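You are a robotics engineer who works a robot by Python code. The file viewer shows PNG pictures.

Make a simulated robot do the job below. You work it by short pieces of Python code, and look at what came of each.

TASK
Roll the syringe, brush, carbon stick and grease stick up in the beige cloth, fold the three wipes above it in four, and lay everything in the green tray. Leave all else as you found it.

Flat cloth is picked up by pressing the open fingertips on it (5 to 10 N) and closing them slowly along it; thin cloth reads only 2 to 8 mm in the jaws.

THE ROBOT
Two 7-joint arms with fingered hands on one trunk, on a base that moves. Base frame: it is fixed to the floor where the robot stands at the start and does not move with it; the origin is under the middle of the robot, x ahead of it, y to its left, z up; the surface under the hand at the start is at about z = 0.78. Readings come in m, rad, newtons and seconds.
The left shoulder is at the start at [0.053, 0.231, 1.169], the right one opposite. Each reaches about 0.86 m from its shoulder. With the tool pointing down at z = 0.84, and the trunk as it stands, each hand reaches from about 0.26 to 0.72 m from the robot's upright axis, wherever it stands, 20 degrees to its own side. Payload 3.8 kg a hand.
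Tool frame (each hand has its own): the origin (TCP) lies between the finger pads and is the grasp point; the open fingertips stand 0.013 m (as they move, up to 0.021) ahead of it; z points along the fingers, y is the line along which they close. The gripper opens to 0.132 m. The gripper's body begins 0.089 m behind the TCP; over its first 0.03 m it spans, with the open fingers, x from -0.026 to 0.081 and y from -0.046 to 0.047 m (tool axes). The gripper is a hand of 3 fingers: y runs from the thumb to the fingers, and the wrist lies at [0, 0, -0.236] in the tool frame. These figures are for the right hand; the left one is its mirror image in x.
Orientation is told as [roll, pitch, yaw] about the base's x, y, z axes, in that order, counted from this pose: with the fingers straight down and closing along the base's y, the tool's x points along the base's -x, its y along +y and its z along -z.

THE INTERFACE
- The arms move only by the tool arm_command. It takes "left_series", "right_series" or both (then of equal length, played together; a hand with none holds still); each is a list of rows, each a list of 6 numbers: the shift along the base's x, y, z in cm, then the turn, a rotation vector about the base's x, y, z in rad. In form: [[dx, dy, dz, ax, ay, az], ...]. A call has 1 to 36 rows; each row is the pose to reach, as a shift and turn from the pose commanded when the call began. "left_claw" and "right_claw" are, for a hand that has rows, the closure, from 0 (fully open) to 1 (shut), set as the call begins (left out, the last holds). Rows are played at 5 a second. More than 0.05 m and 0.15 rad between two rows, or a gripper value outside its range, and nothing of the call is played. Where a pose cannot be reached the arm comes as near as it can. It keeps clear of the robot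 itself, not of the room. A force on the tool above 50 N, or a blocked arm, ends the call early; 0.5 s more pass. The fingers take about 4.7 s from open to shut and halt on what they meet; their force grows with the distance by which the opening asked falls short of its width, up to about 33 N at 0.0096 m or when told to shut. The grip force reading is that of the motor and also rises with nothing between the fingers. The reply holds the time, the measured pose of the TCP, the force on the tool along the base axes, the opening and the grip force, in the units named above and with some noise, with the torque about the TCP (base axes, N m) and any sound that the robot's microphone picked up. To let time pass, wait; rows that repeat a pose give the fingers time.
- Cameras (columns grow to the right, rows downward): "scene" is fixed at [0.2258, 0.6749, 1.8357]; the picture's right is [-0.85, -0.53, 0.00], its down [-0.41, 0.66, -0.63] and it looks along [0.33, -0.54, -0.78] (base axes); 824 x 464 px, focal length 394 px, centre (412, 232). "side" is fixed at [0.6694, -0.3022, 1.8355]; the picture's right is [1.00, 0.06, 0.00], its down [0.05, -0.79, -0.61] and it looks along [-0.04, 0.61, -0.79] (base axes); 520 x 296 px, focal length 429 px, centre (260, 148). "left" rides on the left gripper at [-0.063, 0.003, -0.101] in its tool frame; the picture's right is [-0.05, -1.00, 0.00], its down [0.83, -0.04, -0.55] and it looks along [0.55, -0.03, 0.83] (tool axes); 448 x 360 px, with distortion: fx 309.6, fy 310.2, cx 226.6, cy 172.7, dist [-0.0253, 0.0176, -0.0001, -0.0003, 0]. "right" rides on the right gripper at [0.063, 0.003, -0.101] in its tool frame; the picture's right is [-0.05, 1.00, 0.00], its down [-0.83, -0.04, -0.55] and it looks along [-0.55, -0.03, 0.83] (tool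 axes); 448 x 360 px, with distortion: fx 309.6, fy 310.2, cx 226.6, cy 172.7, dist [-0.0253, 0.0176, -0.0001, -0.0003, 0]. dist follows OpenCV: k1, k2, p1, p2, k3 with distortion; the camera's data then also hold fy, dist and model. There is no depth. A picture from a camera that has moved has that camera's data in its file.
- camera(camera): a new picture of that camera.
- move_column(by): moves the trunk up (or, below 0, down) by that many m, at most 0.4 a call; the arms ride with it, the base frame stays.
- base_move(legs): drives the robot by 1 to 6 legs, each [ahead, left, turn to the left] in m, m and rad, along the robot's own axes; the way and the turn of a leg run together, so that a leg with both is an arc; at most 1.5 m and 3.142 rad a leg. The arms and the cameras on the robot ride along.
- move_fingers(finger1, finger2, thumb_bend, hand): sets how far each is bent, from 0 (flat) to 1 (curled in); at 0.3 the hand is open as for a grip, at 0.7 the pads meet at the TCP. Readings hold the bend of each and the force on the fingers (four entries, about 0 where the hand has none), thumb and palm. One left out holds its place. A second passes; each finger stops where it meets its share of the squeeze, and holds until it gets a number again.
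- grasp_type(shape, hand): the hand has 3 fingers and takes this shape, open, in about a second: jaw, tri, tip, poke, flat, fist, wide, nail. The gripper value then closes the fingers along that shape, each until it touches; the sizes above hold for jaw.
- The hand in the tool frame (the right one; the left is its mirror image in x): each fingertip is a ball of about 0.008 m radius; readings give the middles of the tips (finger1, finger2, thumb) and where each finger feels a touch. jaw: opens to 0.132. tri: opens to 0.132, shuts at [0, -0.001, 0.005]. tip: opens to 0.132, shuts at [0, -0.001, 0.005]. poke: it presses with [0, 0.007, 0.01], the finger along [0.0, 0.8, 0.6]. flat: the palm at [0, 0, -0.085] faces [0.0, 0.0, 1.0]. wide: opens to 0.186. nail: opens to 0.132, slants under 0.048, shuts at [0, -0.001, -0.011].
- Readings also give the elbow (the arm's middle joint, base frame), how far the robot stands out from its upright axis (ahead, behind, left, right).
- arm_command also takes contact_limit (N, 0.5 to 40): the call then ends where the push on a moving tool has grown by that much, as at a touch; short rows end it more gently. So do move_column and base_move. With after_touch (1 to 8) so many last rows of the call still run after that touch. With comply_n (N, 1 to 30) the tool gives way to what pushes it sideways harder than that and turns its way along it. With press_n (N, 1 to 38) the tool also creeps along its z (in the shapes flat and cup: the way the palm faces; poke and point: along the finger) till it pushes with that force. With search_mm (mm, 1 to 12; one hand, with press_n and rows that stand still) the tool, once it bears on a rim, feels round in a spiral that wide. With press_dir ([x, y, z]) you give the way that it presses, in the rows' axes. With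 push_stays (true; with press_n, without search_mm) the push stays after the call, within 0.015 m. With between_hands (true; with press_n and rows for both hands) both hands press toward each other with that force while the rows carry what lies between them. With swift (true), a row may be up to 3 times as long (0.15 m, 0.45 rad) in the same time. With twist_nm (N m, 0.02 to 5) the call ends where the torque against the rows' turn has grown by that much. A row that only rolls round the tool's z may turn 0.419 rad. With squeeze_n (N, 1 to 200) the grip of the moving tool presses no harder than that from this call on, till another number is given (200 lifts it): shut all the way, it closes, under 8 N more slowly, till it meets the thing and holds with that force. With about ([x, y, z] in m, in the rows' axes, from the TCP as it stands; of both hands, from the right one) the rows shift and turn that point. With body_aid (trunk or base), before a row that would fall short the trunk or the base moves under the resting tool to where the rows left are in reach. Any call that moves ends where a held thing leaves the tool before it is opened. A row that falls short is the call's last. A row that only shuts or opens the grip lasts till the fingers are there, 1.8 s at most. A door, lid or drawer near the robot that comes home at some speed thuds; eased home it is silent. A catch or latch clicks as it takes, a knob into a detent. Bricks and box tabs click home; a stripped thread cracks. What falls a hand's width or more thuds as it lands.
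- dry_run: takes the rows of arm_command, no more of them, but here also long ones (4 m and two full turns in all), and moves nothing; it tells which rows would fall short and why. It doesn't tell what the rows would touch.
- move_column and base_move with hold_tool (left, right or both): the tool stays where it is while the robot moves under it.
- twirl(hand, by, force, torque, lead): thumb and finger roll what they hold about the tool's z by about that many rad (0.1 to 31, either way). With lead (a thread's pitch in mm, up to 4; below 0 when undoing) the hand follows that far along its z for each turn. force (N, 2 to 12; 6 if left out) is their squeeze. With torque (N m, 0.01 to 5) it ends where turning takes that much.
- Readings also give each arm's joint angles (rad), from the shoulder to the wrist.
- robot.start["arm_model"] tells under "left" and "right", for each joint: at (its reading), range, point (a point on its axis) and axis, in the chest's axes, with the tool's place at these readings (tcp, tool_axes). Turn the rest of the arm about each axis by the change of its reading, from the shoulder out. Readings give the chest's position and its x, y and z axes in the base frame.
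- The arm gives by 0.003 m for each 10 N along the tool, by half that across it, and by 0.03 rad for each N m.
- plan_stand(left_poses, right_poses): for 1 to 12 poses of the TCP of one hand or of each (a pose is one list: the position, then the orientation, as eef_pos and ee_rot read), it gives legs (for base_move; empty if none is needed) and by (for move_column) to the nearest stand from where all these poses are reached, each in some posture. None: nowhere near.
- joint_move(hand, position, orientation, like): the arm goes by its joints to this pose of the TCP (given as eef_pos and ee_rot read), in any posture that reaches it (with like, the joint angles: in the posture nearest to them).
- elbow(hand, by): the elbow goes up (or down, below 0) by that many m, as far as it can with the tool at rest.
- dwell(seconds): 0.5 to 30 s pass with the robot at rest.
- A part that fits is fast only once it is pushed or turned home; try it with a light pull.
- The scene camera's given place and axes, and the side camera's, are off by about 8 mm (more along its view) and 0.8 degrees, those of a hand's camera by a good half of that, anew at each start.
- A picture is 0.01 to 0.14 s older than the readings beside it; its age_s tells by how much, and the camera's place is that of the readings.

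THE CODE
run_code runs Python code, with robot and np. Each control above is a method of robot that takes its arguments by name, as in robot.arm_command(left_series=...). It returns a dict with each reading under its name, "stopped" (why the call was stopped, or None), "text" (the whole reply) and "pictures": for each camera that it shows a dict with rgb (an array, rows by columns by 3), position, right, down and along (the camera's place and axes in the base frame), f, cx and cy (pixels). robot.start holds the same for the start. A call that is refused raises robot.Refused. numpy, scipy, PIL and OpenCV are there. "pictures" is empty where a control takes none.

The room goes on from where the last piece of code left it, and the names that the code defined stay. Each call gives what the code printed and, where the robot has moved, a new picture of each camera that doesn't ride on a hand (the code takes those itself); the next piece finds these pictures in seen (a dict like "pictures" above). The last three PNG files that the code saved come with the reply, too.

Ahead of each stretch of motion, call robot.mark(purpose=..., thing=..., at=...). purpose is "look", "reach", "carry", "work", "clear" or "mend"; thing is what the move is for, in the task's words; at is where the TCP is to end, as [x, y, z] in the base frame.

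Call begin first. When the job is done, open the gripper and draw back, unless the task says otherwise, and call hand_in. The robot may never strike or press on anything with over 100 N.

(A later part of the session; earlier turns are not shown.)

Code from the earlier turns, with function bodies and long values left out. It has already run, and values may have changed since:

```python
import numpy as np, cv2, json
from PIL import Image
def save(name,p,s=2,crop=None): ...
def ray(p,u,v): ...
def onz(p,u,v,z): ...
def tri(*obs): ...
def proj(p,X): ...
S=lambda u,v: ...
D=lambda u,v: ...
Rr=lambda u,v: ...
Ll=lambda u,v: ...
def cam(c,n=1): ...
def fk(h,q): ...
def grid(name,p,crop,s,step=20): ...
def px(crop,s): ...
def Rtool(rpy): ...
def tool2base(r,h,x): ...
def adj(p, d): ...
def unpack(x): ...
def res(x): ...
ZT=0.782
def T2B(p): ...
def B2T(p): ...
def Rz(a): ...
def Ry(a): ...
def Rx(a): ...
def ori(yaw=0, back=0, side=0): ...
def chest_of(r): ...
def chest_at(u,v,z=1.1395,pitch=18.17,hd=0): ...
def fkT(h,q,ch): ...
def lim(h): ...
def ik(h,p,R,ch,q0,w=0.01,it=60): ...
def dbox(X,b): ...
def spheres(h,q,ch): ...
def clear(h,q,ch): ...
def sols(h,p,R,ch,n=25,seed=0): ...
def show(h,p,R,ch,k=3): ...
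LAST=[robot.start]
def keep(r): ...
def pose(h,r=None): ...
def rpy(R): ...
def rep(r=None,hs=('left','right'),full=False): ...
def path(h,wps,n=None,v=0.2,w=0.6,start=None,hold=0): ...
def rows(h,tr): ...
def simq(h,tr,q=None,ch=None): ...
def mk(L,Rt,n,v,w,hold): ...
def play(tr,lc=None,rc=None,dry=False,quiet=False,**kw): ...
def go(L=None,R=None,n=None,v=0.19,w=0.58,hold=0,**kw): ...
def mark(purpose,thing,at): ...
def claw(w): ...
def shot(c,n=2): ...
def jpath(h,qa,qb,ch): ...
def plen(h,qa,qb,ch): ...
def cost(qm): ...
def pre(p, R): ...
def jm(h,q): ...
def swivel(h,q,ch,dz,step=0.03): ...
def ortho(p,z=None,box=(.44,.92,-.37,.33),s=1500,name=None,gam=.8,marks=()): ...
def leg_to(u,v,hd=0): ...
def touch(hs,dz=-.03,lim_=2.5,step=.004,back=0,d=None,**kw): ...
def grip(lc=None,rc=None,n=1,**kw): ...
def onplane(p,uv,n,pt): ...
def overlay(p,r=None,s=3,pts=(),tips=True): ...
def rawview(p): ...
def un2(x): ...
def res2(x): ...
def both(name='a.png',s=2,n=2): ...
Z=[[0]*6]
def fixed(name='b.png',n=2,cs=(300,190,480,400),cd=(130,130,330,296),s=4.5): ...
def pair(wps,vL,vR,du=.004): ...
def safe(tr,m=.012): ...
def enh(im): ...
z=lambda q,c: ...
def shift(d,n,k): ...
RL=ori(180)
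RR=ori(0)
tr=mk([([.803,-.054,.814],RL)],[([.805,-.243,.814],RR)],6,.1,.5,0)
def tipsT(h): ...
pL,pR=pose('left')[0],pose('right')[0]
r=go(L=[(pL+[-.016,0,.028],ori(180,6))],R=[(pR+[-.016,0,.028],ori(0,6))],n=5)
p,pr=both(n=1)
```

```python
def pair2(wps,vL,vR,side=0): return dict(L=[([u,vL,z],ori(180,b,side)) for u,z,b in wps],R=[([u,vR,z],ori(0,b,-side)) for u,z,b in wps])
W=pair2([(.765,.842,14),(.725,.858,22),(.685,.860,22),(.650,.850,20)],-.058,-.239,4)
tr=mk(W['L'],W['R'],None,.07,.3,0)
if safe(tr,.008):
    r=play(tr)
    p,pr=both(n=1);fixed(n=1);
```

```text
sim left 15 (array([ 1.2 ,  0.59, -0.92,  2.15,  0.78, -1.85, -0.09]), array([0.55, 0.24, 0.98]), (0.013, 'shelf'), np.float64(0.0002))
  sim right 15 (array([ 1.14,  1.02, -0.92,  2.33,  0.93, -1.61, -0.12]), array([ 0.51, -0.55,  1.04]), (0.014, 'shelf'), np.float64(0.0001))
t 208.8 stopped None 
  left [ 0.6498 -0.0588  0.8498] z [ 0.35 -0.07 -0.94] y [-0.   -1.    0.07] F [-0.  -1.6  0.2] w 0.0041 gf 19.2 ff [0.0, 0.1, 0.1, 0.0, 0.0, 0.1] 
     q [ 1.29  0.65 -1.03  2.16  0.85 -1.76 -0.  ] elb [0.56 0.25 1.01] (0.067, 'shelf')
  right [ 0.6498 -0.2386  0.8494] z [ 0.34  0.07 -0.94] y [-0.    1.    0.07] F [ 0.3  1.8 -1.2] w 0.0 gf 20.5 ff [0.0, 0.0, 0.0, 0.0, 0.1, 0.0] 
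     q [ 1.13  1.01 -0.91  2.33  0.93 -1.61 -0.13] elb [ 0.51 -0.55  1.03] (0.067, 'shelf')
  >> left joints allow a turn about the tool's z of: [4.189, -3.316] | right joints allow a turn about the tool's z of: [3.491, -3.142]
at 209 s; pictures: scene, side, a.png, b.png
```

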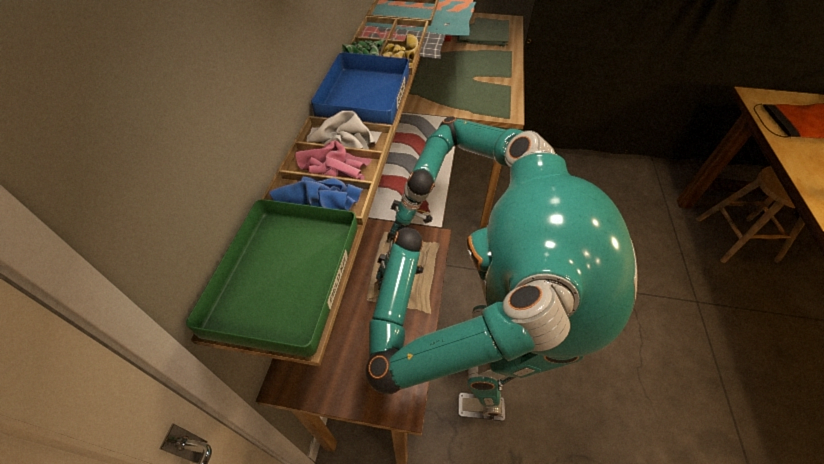

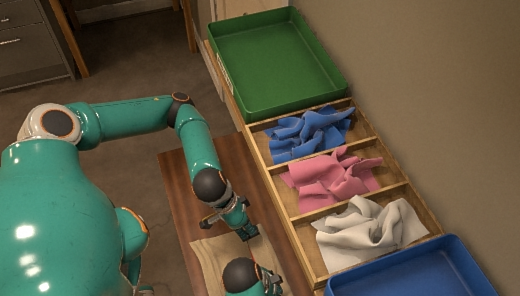

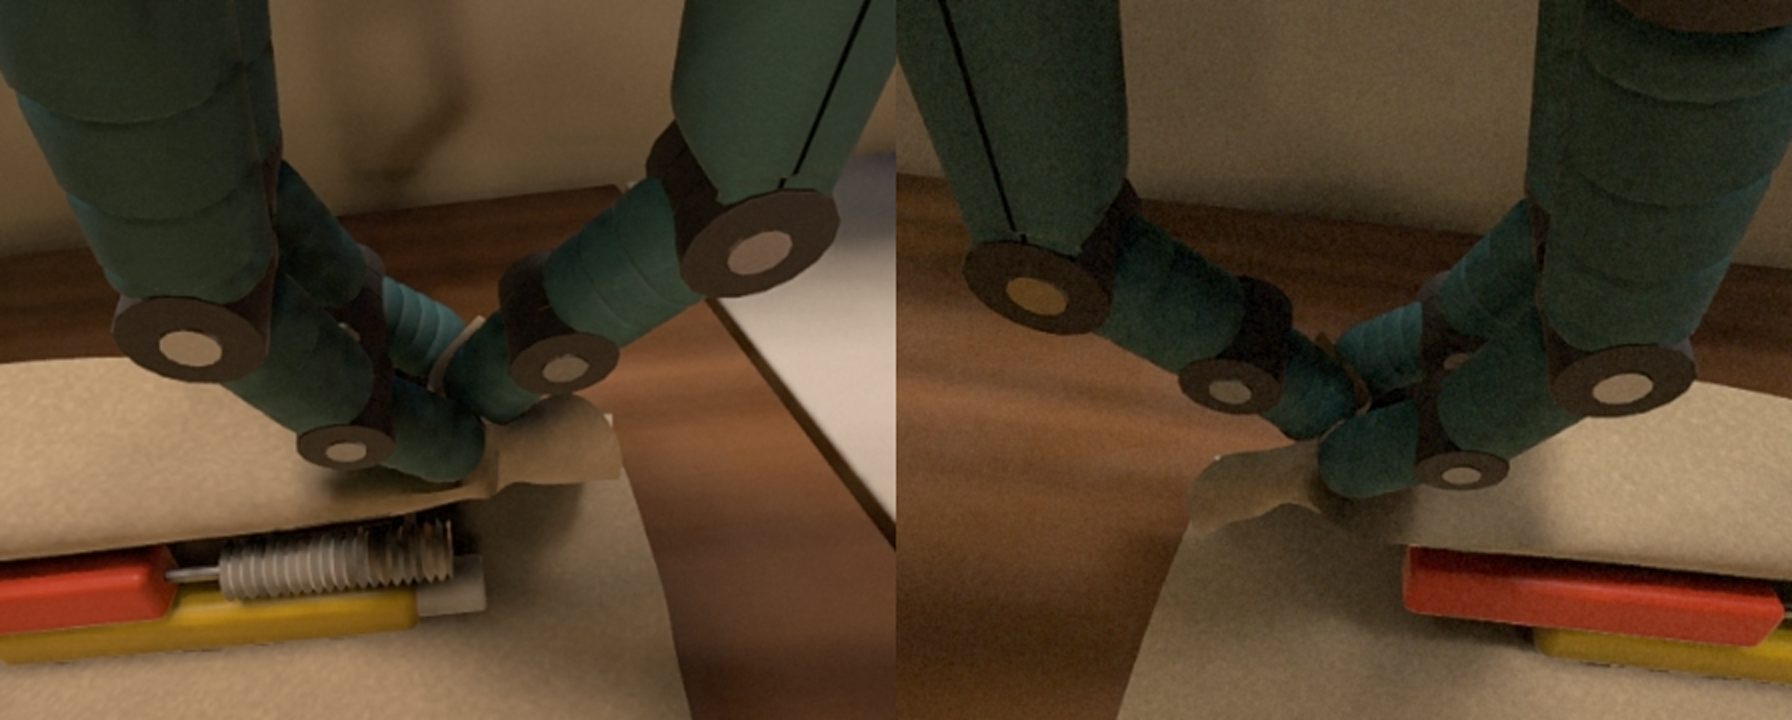

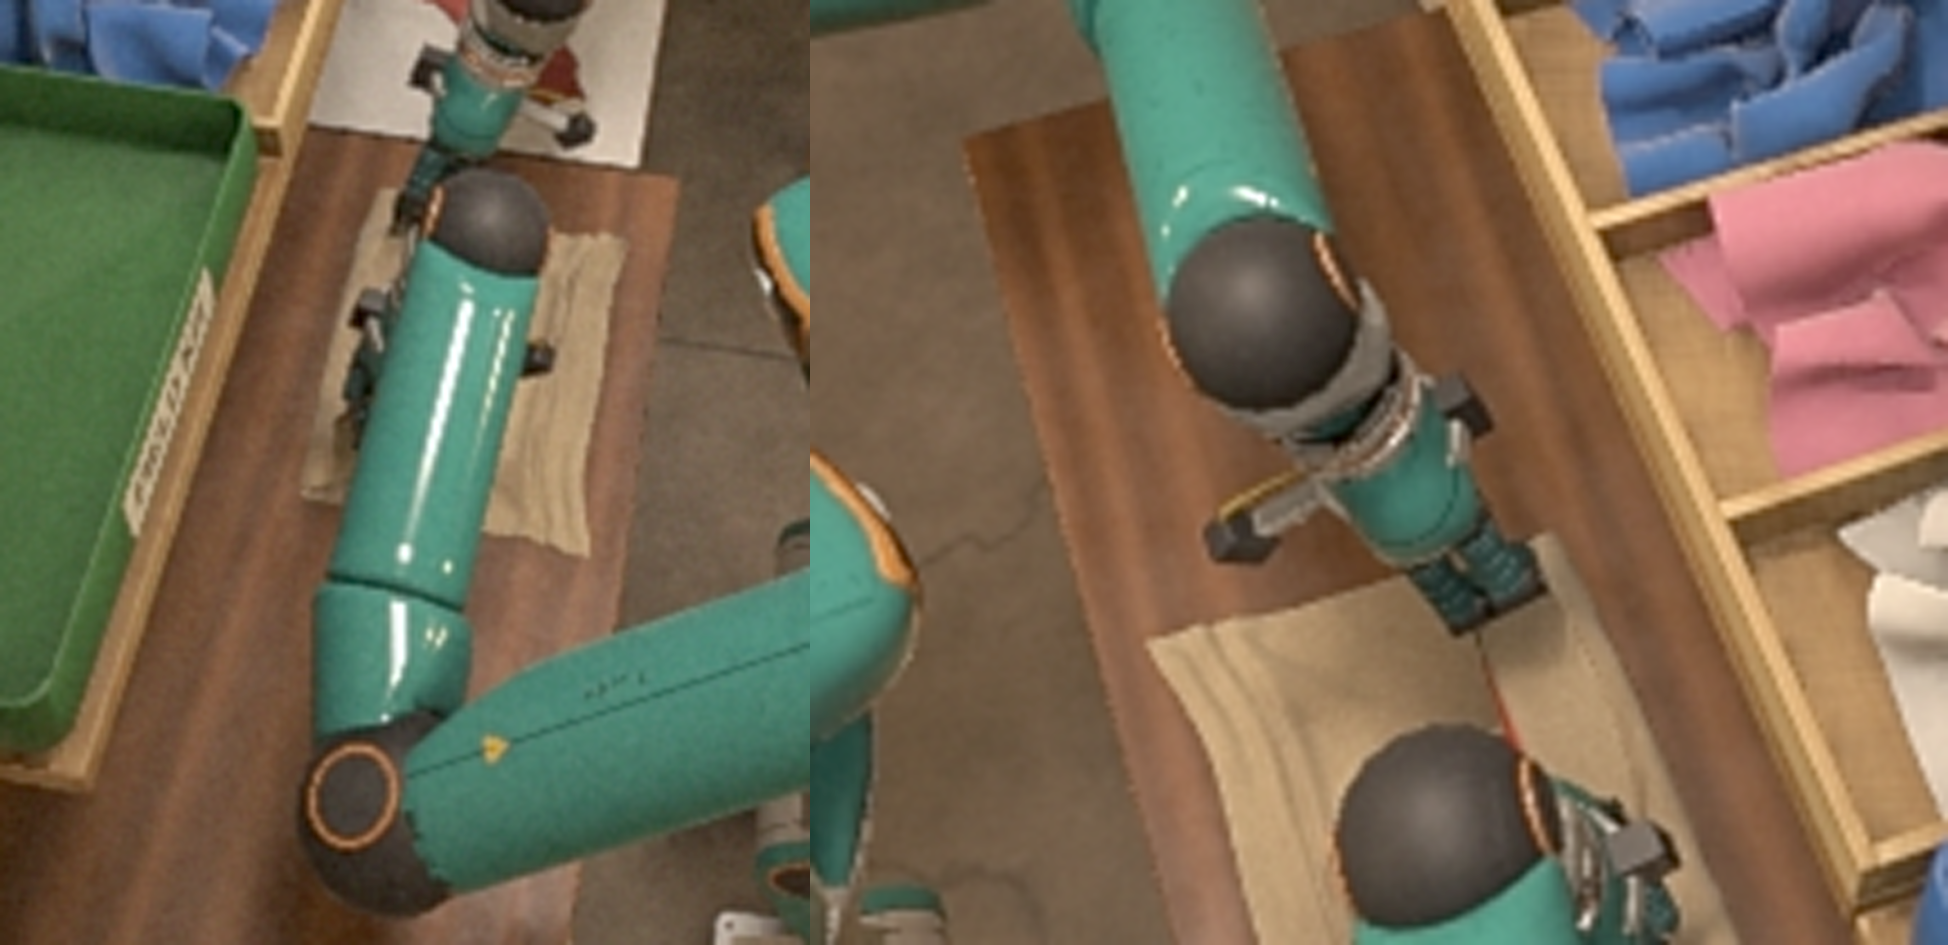

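```python
a=shot('scene',4);b=shot('side',4)
bx=(.46,.78,-.30,.02)
Image.fromarray(enh(np.hstack([ortho(a,ZT+.008,box=bx,s=2800),ortho(b,ZT+.008,box=bx,s=2800)]))).save('a.png')
```

```text
at 209 s; pictures: a.png
```

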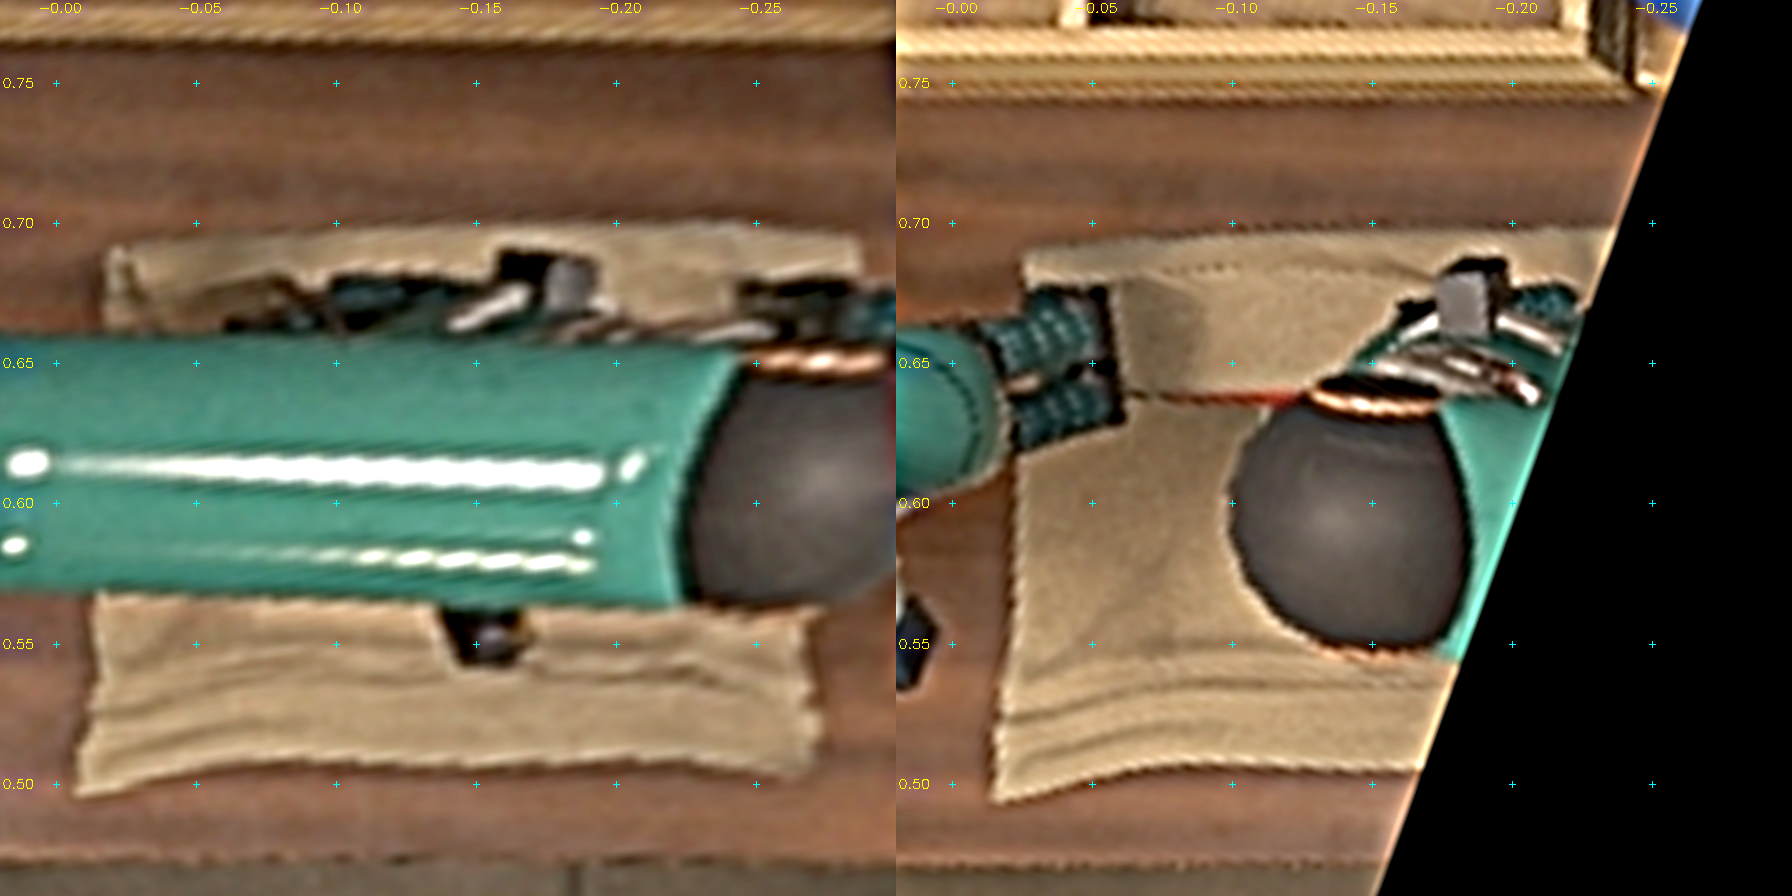

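```python
tr=mk([([.645,-.054,.846],ori(135,12,4)),([.640,-.050,.840],ori(88,4,4))],[([.645,-.243,.846],ori(45,12,-4)),([.640,-.247,.840],ori(92,4,-4))],None,.07,.55,0)
if safe(tr,.008):
    r=play(tr)
    p,pr=both(n=1);fixed(n=1);
```

```text
sim left 19 (array([ 1.49,  0.76, -1.19,  2.  ,  1.28, -1.53, -1.66]), array([0.58, 0.26, 1.07]), (0.025, 'shelf'), np.float64(0.0002))
  sim right 19 (array([ 1.34,  1.09, -1.1 ,  2.15,  1.31, -1.46, -1.83]), array([ 0.53, -0.55,  1.09]), (0.025, 'shelf'), np.float64(0.0002))
t 213.1 stopped None 
  left [ 0.6405 -0.05    0.84  ] z [ 0.07 -0.07 -1.  ] y [-1.    0.03 -0.07] F [-0.3 -3.6  0. ] w 0.0017 gf 19.8 ff [0.0, 0.1, 0.1, 0.0, 0.0, 0.1] 
     q [ 1.48  0.76 -1.18  2.    1.27 -1.54 -1.67] elb [0.58 0.26 1.07] (0.025, 'shelf')
  right [ 0.6404 -0.2462  0.8397] z [ 0.07  0.07 -1.  ] y [-1.   -0.03 -0.07] F [ 0.4  3.1 -0.4] w 0.0 gf 20.5 ff [0.0, 0.0, 0.1, 0.0, 0.0, 0.0] 
     q [ 1.33  1.09 -1.09  2.14  1.31 -1.47 -1.84] elb [ 0.53 -0.55  1.08] (0.025, 'shelf')
  >> left joints allow a turn about the tool's z of: [1.396, -4.887] | right joints allow a turn about the tool's z of: [5.061, -1.222]
at 217 s; pictures: scene, side, a.png, b.png
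```

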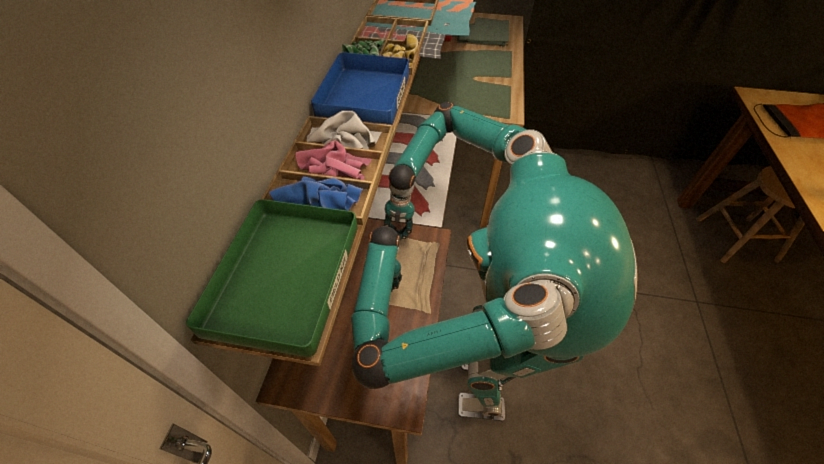

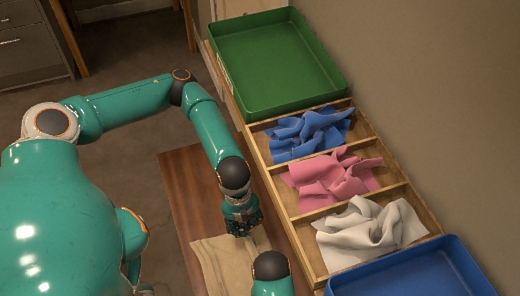

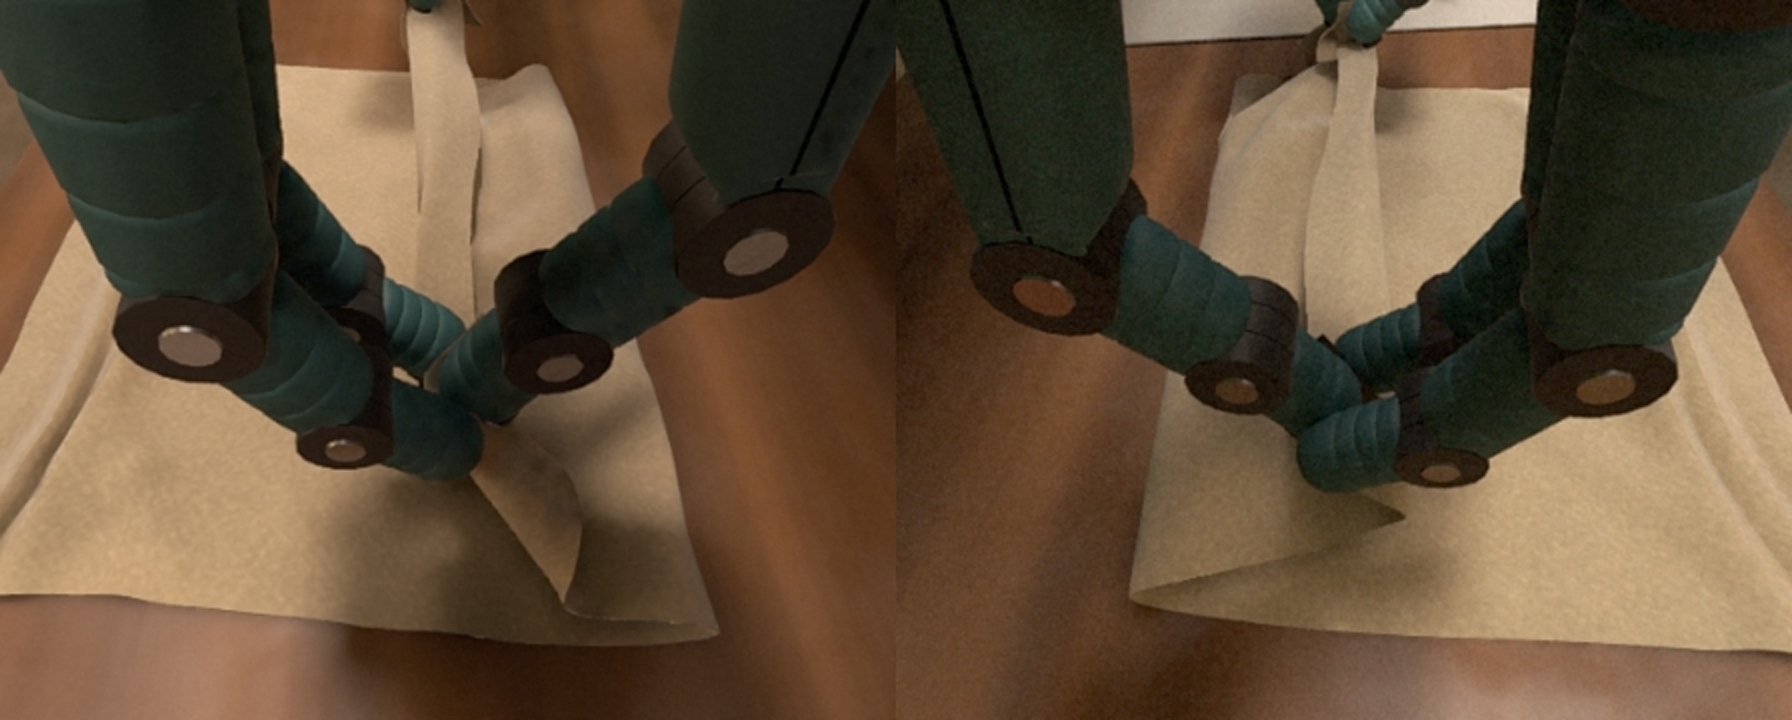

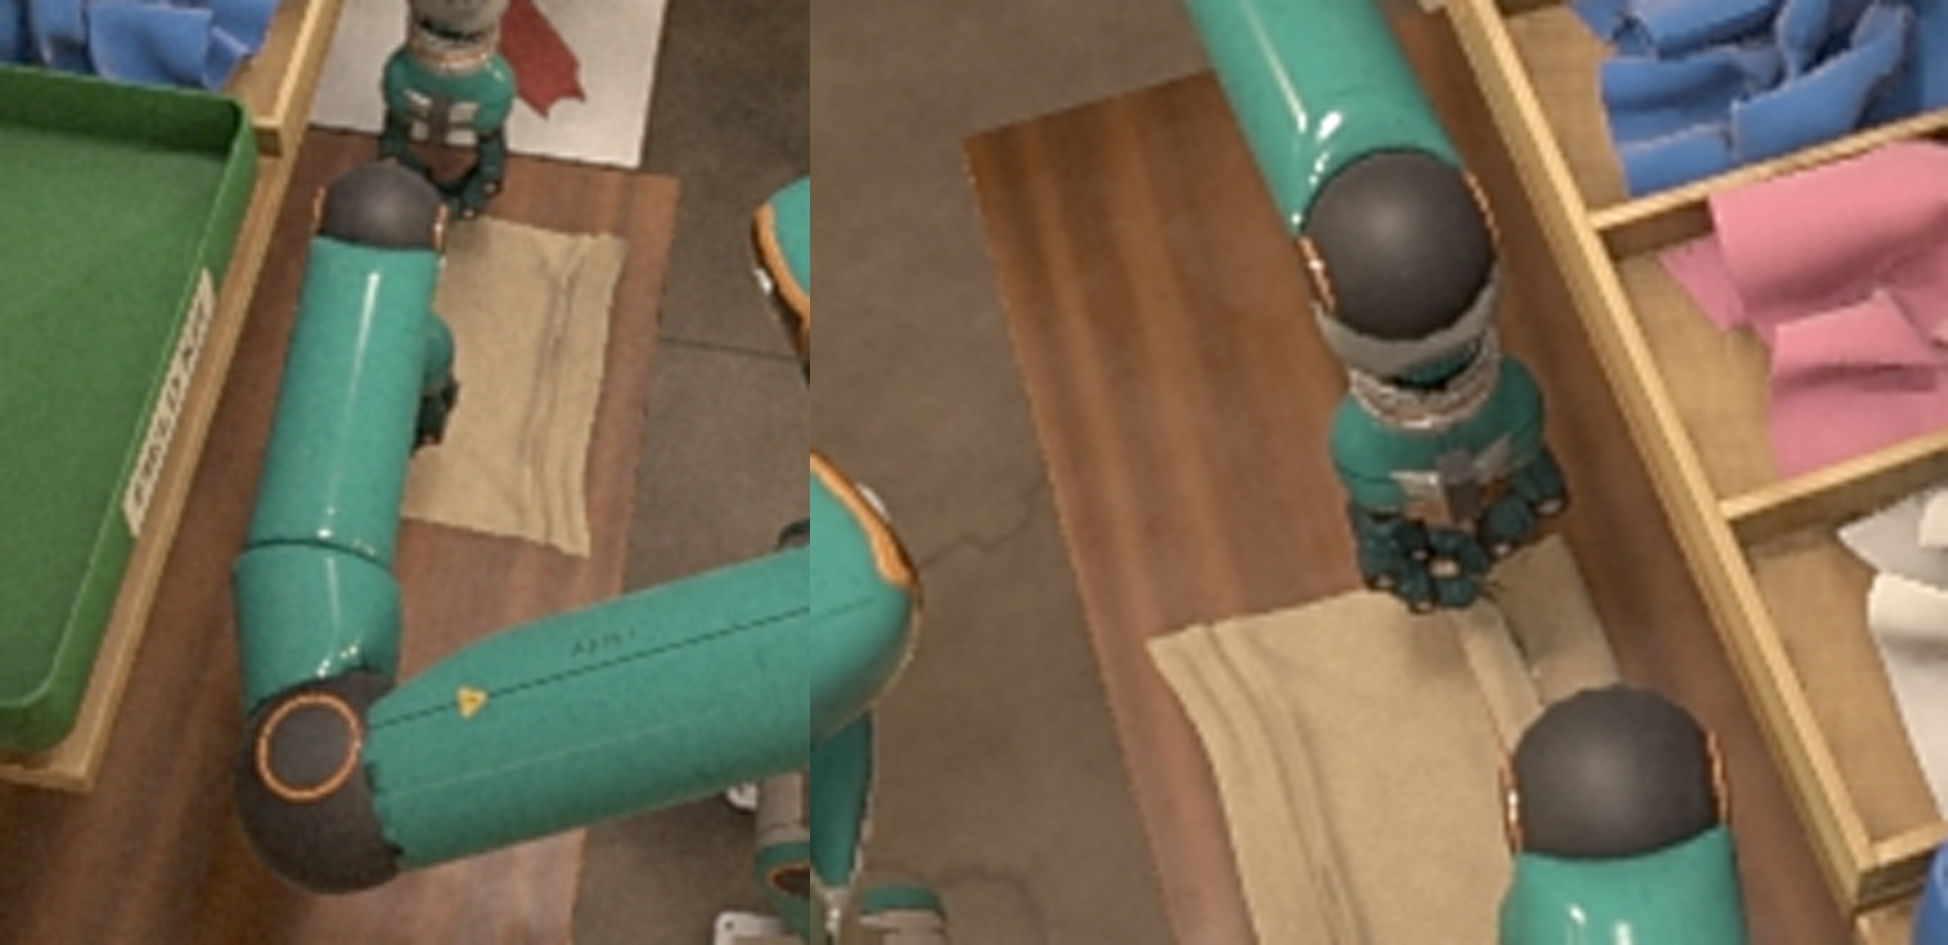

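```python
tr=mk([([.628,-.054,.828],ori(90,0,3)),([.622,-.054,.808],ori(90,-4,3))],[([.628,-.244,.828],ori(90,0,-3)),([.622,-.245,.808],ori(90,-4,-3))],None,.05,.55,0)
if safe(tr,.008):
    r=play(tr)
    p,pr=both(n=1);
```

```text
sim left 6 (array([ 1.44,  0.71, -1.2 ,  1.9 ,  1.35, -1.53, -1.69]), array([0.58, 0.25, 1.05]), (0.029, 'shelf'), np.float64(0.0001))
  sim right 6 (array([ 1.3 ,  1.03, -1.12,  2.06,  1.38, -1.49, -1.85]), array([ 0.53, -0.54,  1.07]), (0.03, 'shelf'), np.float64(0.0001))
t 221.9 stopped None 
  left [ 0.6217 -0.0538  0.8085] z [-0.07 -0.05 -1.  ] y [-1.   -0.    0.07] F [-0.  -1.4  0.3] w 0.0017 gf 20.5 ff [0.0, 0.0, 0.0, 0.1, 0.1, 0.0] 
     q [ 1.44  0.7  -1.2   1.9   1.35 -1.54 -1.69] elb [0.58 0.25 1.05] (0.048, 'shelf')
  right [ 0.6213 -0.245   0.8084] z [-0.07  0.05 -1.  ] y [-1.   -0.    0.07] F [0.5 1.  0.6] w 0.0 gf 20.1 ff [0.0, 0.0, 0.1, 0.1, 0.0, 0.1] 
     q [ 1.31  1.03 -1.14  2.06  1.38 -1.48 -1.84] elb [ 0.53 -0.54  1.07] (0.048, 'shelf')
  >> left joints allow a turn about the tool's z of: [1.222, -4.887] | right joints allow a turn about the tool's z of: [5.061, -1.047]
at 222 s; pictures: scene, side, a.png
```

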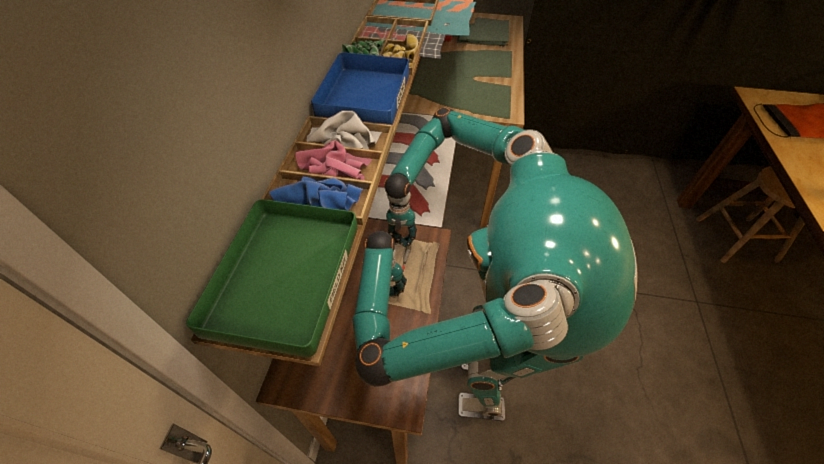

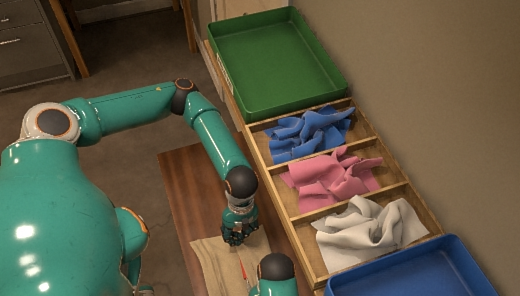

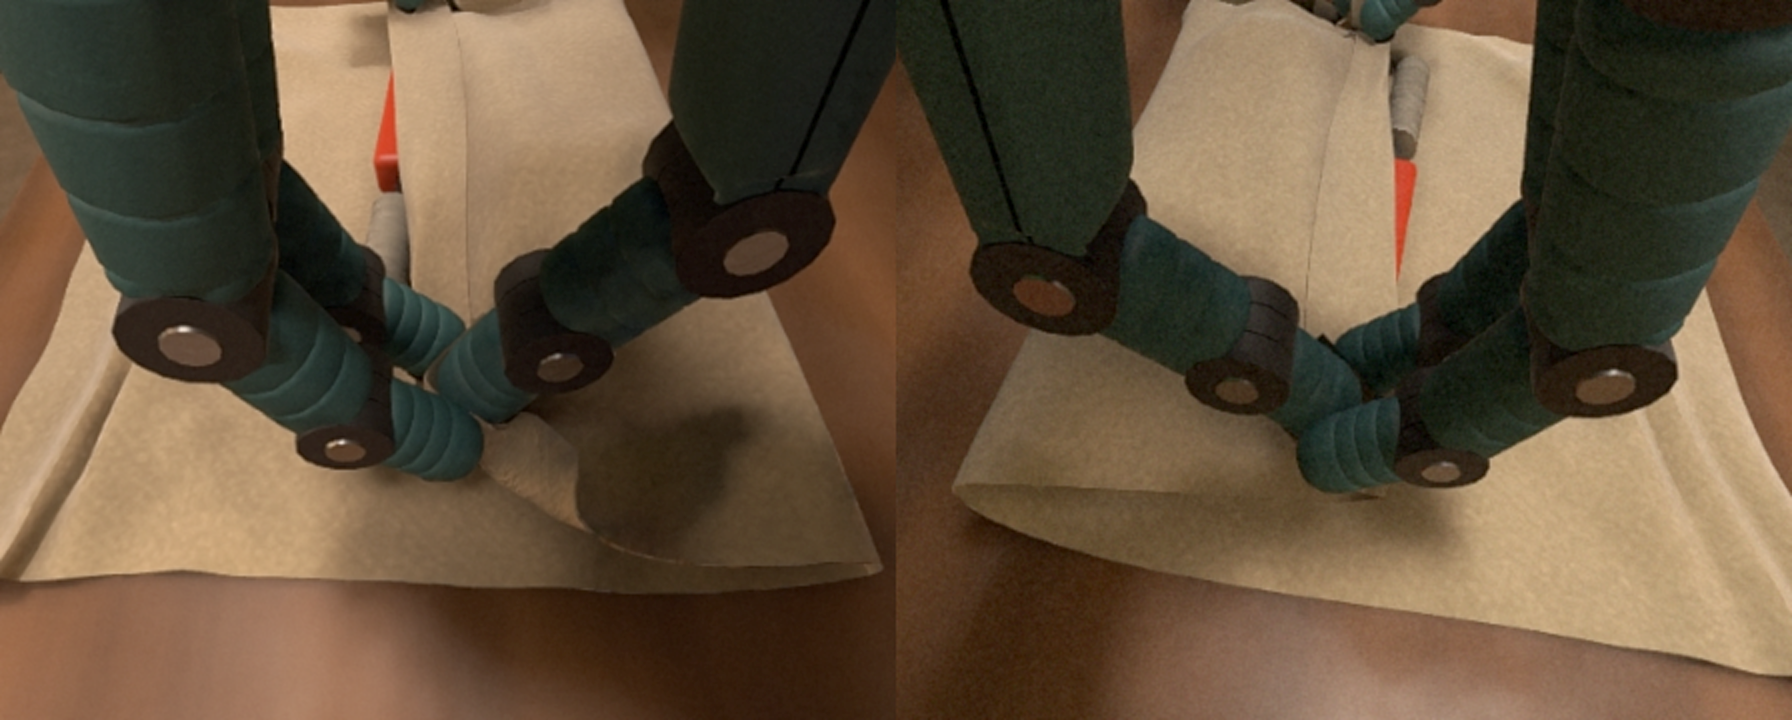

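```python
mark('mend','brush',[.615,-.10,.80])
tr=mk([([.636,-.056,.832],ori(90,2,3)),([.675,-.056,.848],ori(90,14,3)),([.735,-.056,.842],ori(90,12,3)),([.778,-.054,.806],ori(90,0,0))],
      [([.636,-.243,.832],ori(90,2,-3)),([.675,-.243,.848],ori(90,14,-3)),([.735,-.243,.842],ori(90,12,-3)),([.778,-.244,.806],ori(90,0,0))],None,.09,.55,0)
if safe(tr,.008):
    r=play(tr)
    r=grip(lc=claw(.026))
    r=go(L=[([.775,-.048,.828],ori(90,4)),([.68,-.055,.835],ori(90,4)),([.625,-.085,.832],ori(90))],v=.14)
    p,pr=both(n=2)
    a=shot('scene',4);b=shot('side',4);bx=(.56,.80,-.30,.0)
    Image.fromarray(np.hstack([ortho(p,ZT+.014,box=bx,s=3000),ortho(b,ZT+.012,box=bx,s=3000)])).save('b.png')
```

```text
sim left 14 (array([ 1.57,  0.53, -1.21,  1.25,  1.35, -1.49, -2.12]), array([0.6 , 0.18, 1.07]), (0.008, 'shelf'), np.float64(0.0001))
  sim right 14 (array([ 1.47,  0.81, -1.17,  1.44,  1.37, -1.48, -2.21]), array([ 0.58, -0.46,  1.07]), (0.008, 'shelf'), np.float64(0.0001))
t 225.7 stopped None 
  left [ 0.7775 -0.0541  0.8054] z [ 0. -0. -1.] y [-1. -0. -0.] F [-0.2 -1.  -0.1] w 0.0017 gf 20.7 ff [0.0, 0.1, 0.1, 0.0, 0.1, 0.0] 
     q [ 1.57  0.53 -1.2   1.25  1.34 -1.5  -2.11] elb [0.6  0.19 1.07] (0.018, 'shelf')
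  right [ 0.7783 -0.2441  0.8053] z [-0.   -0.01 -1.  ] y [-1. -0.  0.] F [0.1 0.6 0. ] w 0.0 gf 20.3 ff [0.0, 0.0, 0.0, 0.0, 0.1, 0.1] 
     q [ 1.46  0.8  -1.16  1.43  1.36 -1.49 -2.22] elb [ 0.58 -0.46  1.07] (0.019, 'shelf')
  >> left joints allow a turn about the tool's z of: [0.873, -5.585] | right joints allow a turn about the tool's z of: [5.411, -0.698]
t 227.0 stopped None 
  left [ 0.7777 -0.0536  0.8054] z [ 0.01 -0.   -1.  ] y [-1. -0. -0.] F [ 0.  -0.2  0.2] w 0.0264 gf 0.1 ff [0.0, 0.0, 0.0, 0.1, 0.1, 0.1] 
     q [ 1.57  0.53 -1.2   1.25  1.34 -1.5  -2.11] elb [0.6  0.19 1.07] (0.018, 'shelf')
  >> left joints allow a turn about the tool's z of: [0.873, -5.585]
t 229.3 stopped None 
  left [ 0.625  -0.0854  0.832 ] z [-0. -0. -1.] y [-1.  0.  0.] F [ 0.2  0.  -0.1] w 0.0261 gf 0.0 ff [0.1, 0.0, 0.0, 0.0, 0.0, 0.0] 
     q [ 1.53  0.61 -1.22  1.88  1.32 -1.6  -1.59] elb [0.59 0.21 1.06] (0.03, 'shelf')
  >> left joints allow a turn about the tool's z of: [1.396, -4.712]
at 229 s; pictures: scene, side, a.png, b.png
```

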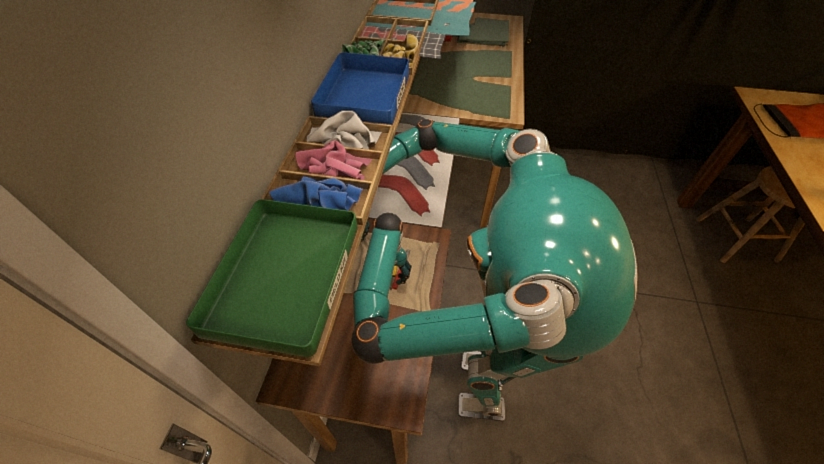

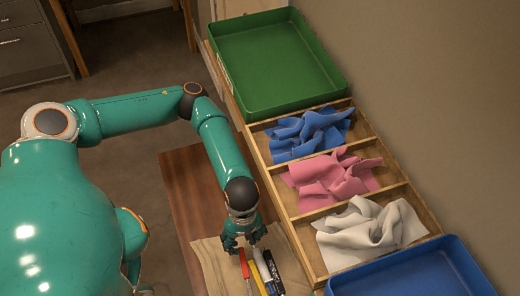

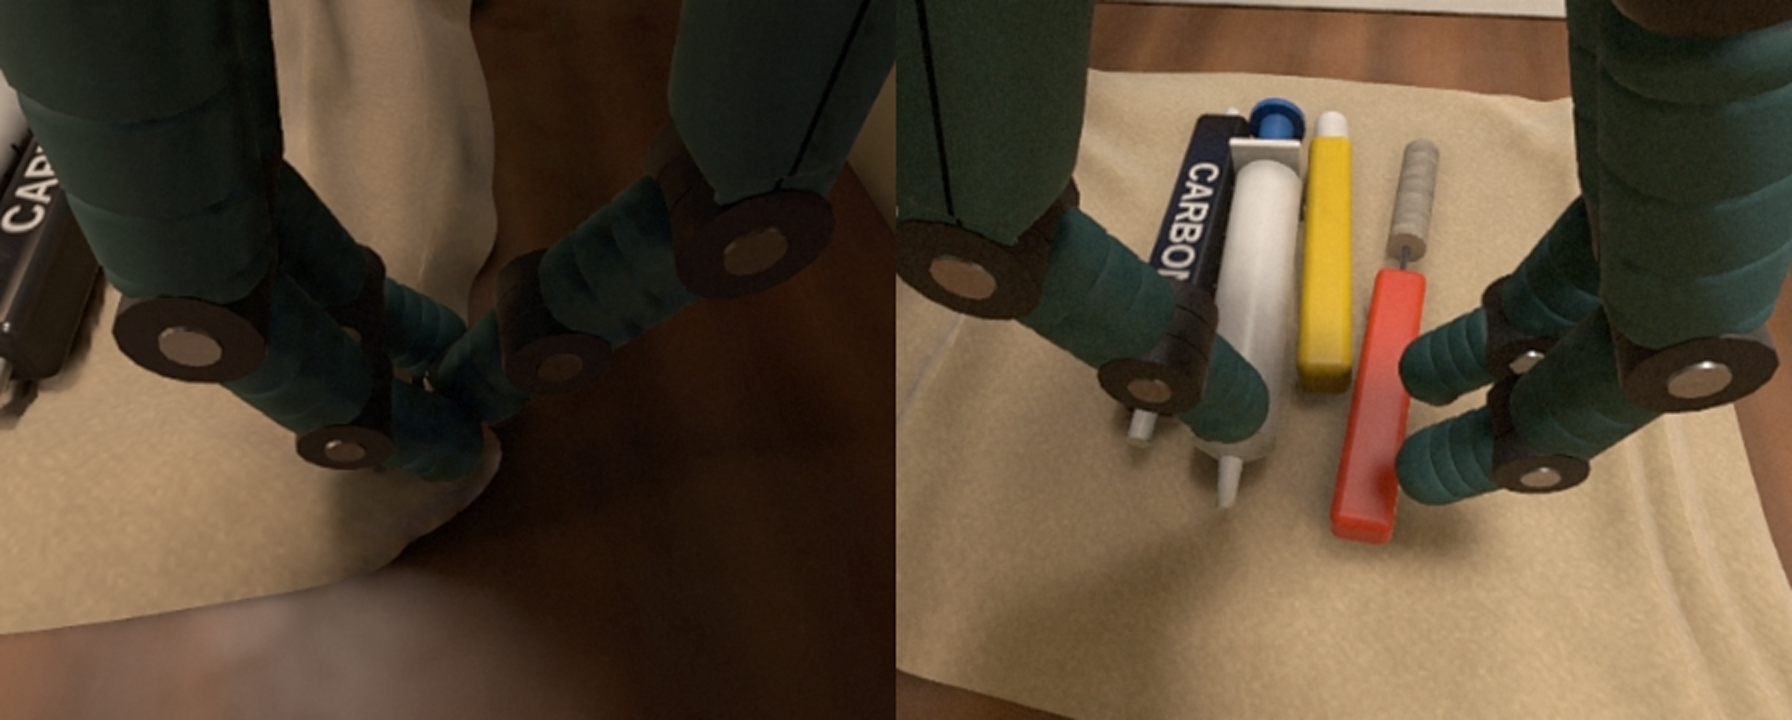

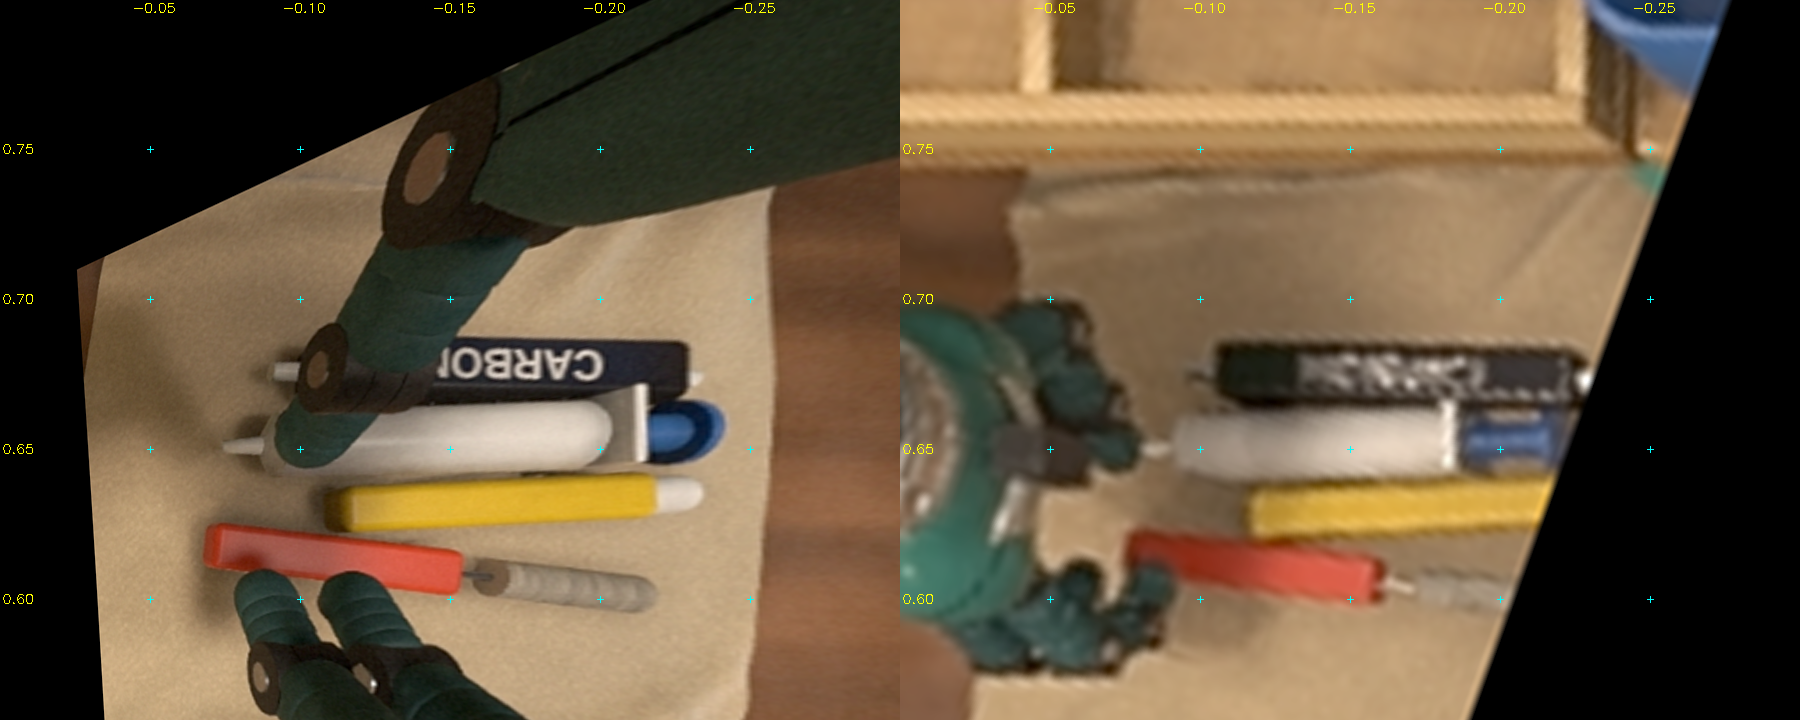

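```python
Rb=ori(83.5)
r=go(L=[([.6145,-.087,.817],Rb),([.6145,-.087,.7995],Rb)],v=.06,lc=claw(.022),quiet=True)
r=grip(lc=1,squeeze_n=12)
if .008<r['left_grip_width']<.02:
    r=go(L=[([.615,-.088,.826],Rb),([.648,-.096,.841],ori(87)),([.675,-.103,.838],ori(90)),([.6765,-.104,.826],ori(90))],v=.08,quiet=True)
    p,pr=both(n=2)
    Image.fromarray(ortho(p,ZT+.02,box=(.60,.74,-.27,-.06),s=5000)).save('b.png')
```

```text
t 232.4 stopped None 
  left [ 0.6144 -0.087   0.7995] z [-0.  0. -1.] y [-0.99  0.12  0.  ] F [-0.4 -0.1  0.2] w 0.0133 gf 12.7 ff [5.3, 5.5, 0.1, 0.0, 10.7, 0.0] 
     q [ 1.49  0.59 -1.28  1.88  1.26 -1.56 -1.68] elb [0.59 0.21 1.05] (0.052, 'shelf')
  >> left joints allow a turn about the tool's z of: [1.396, -4.887]
at 235 s; pictures: scene, side, a.png, b.png
```

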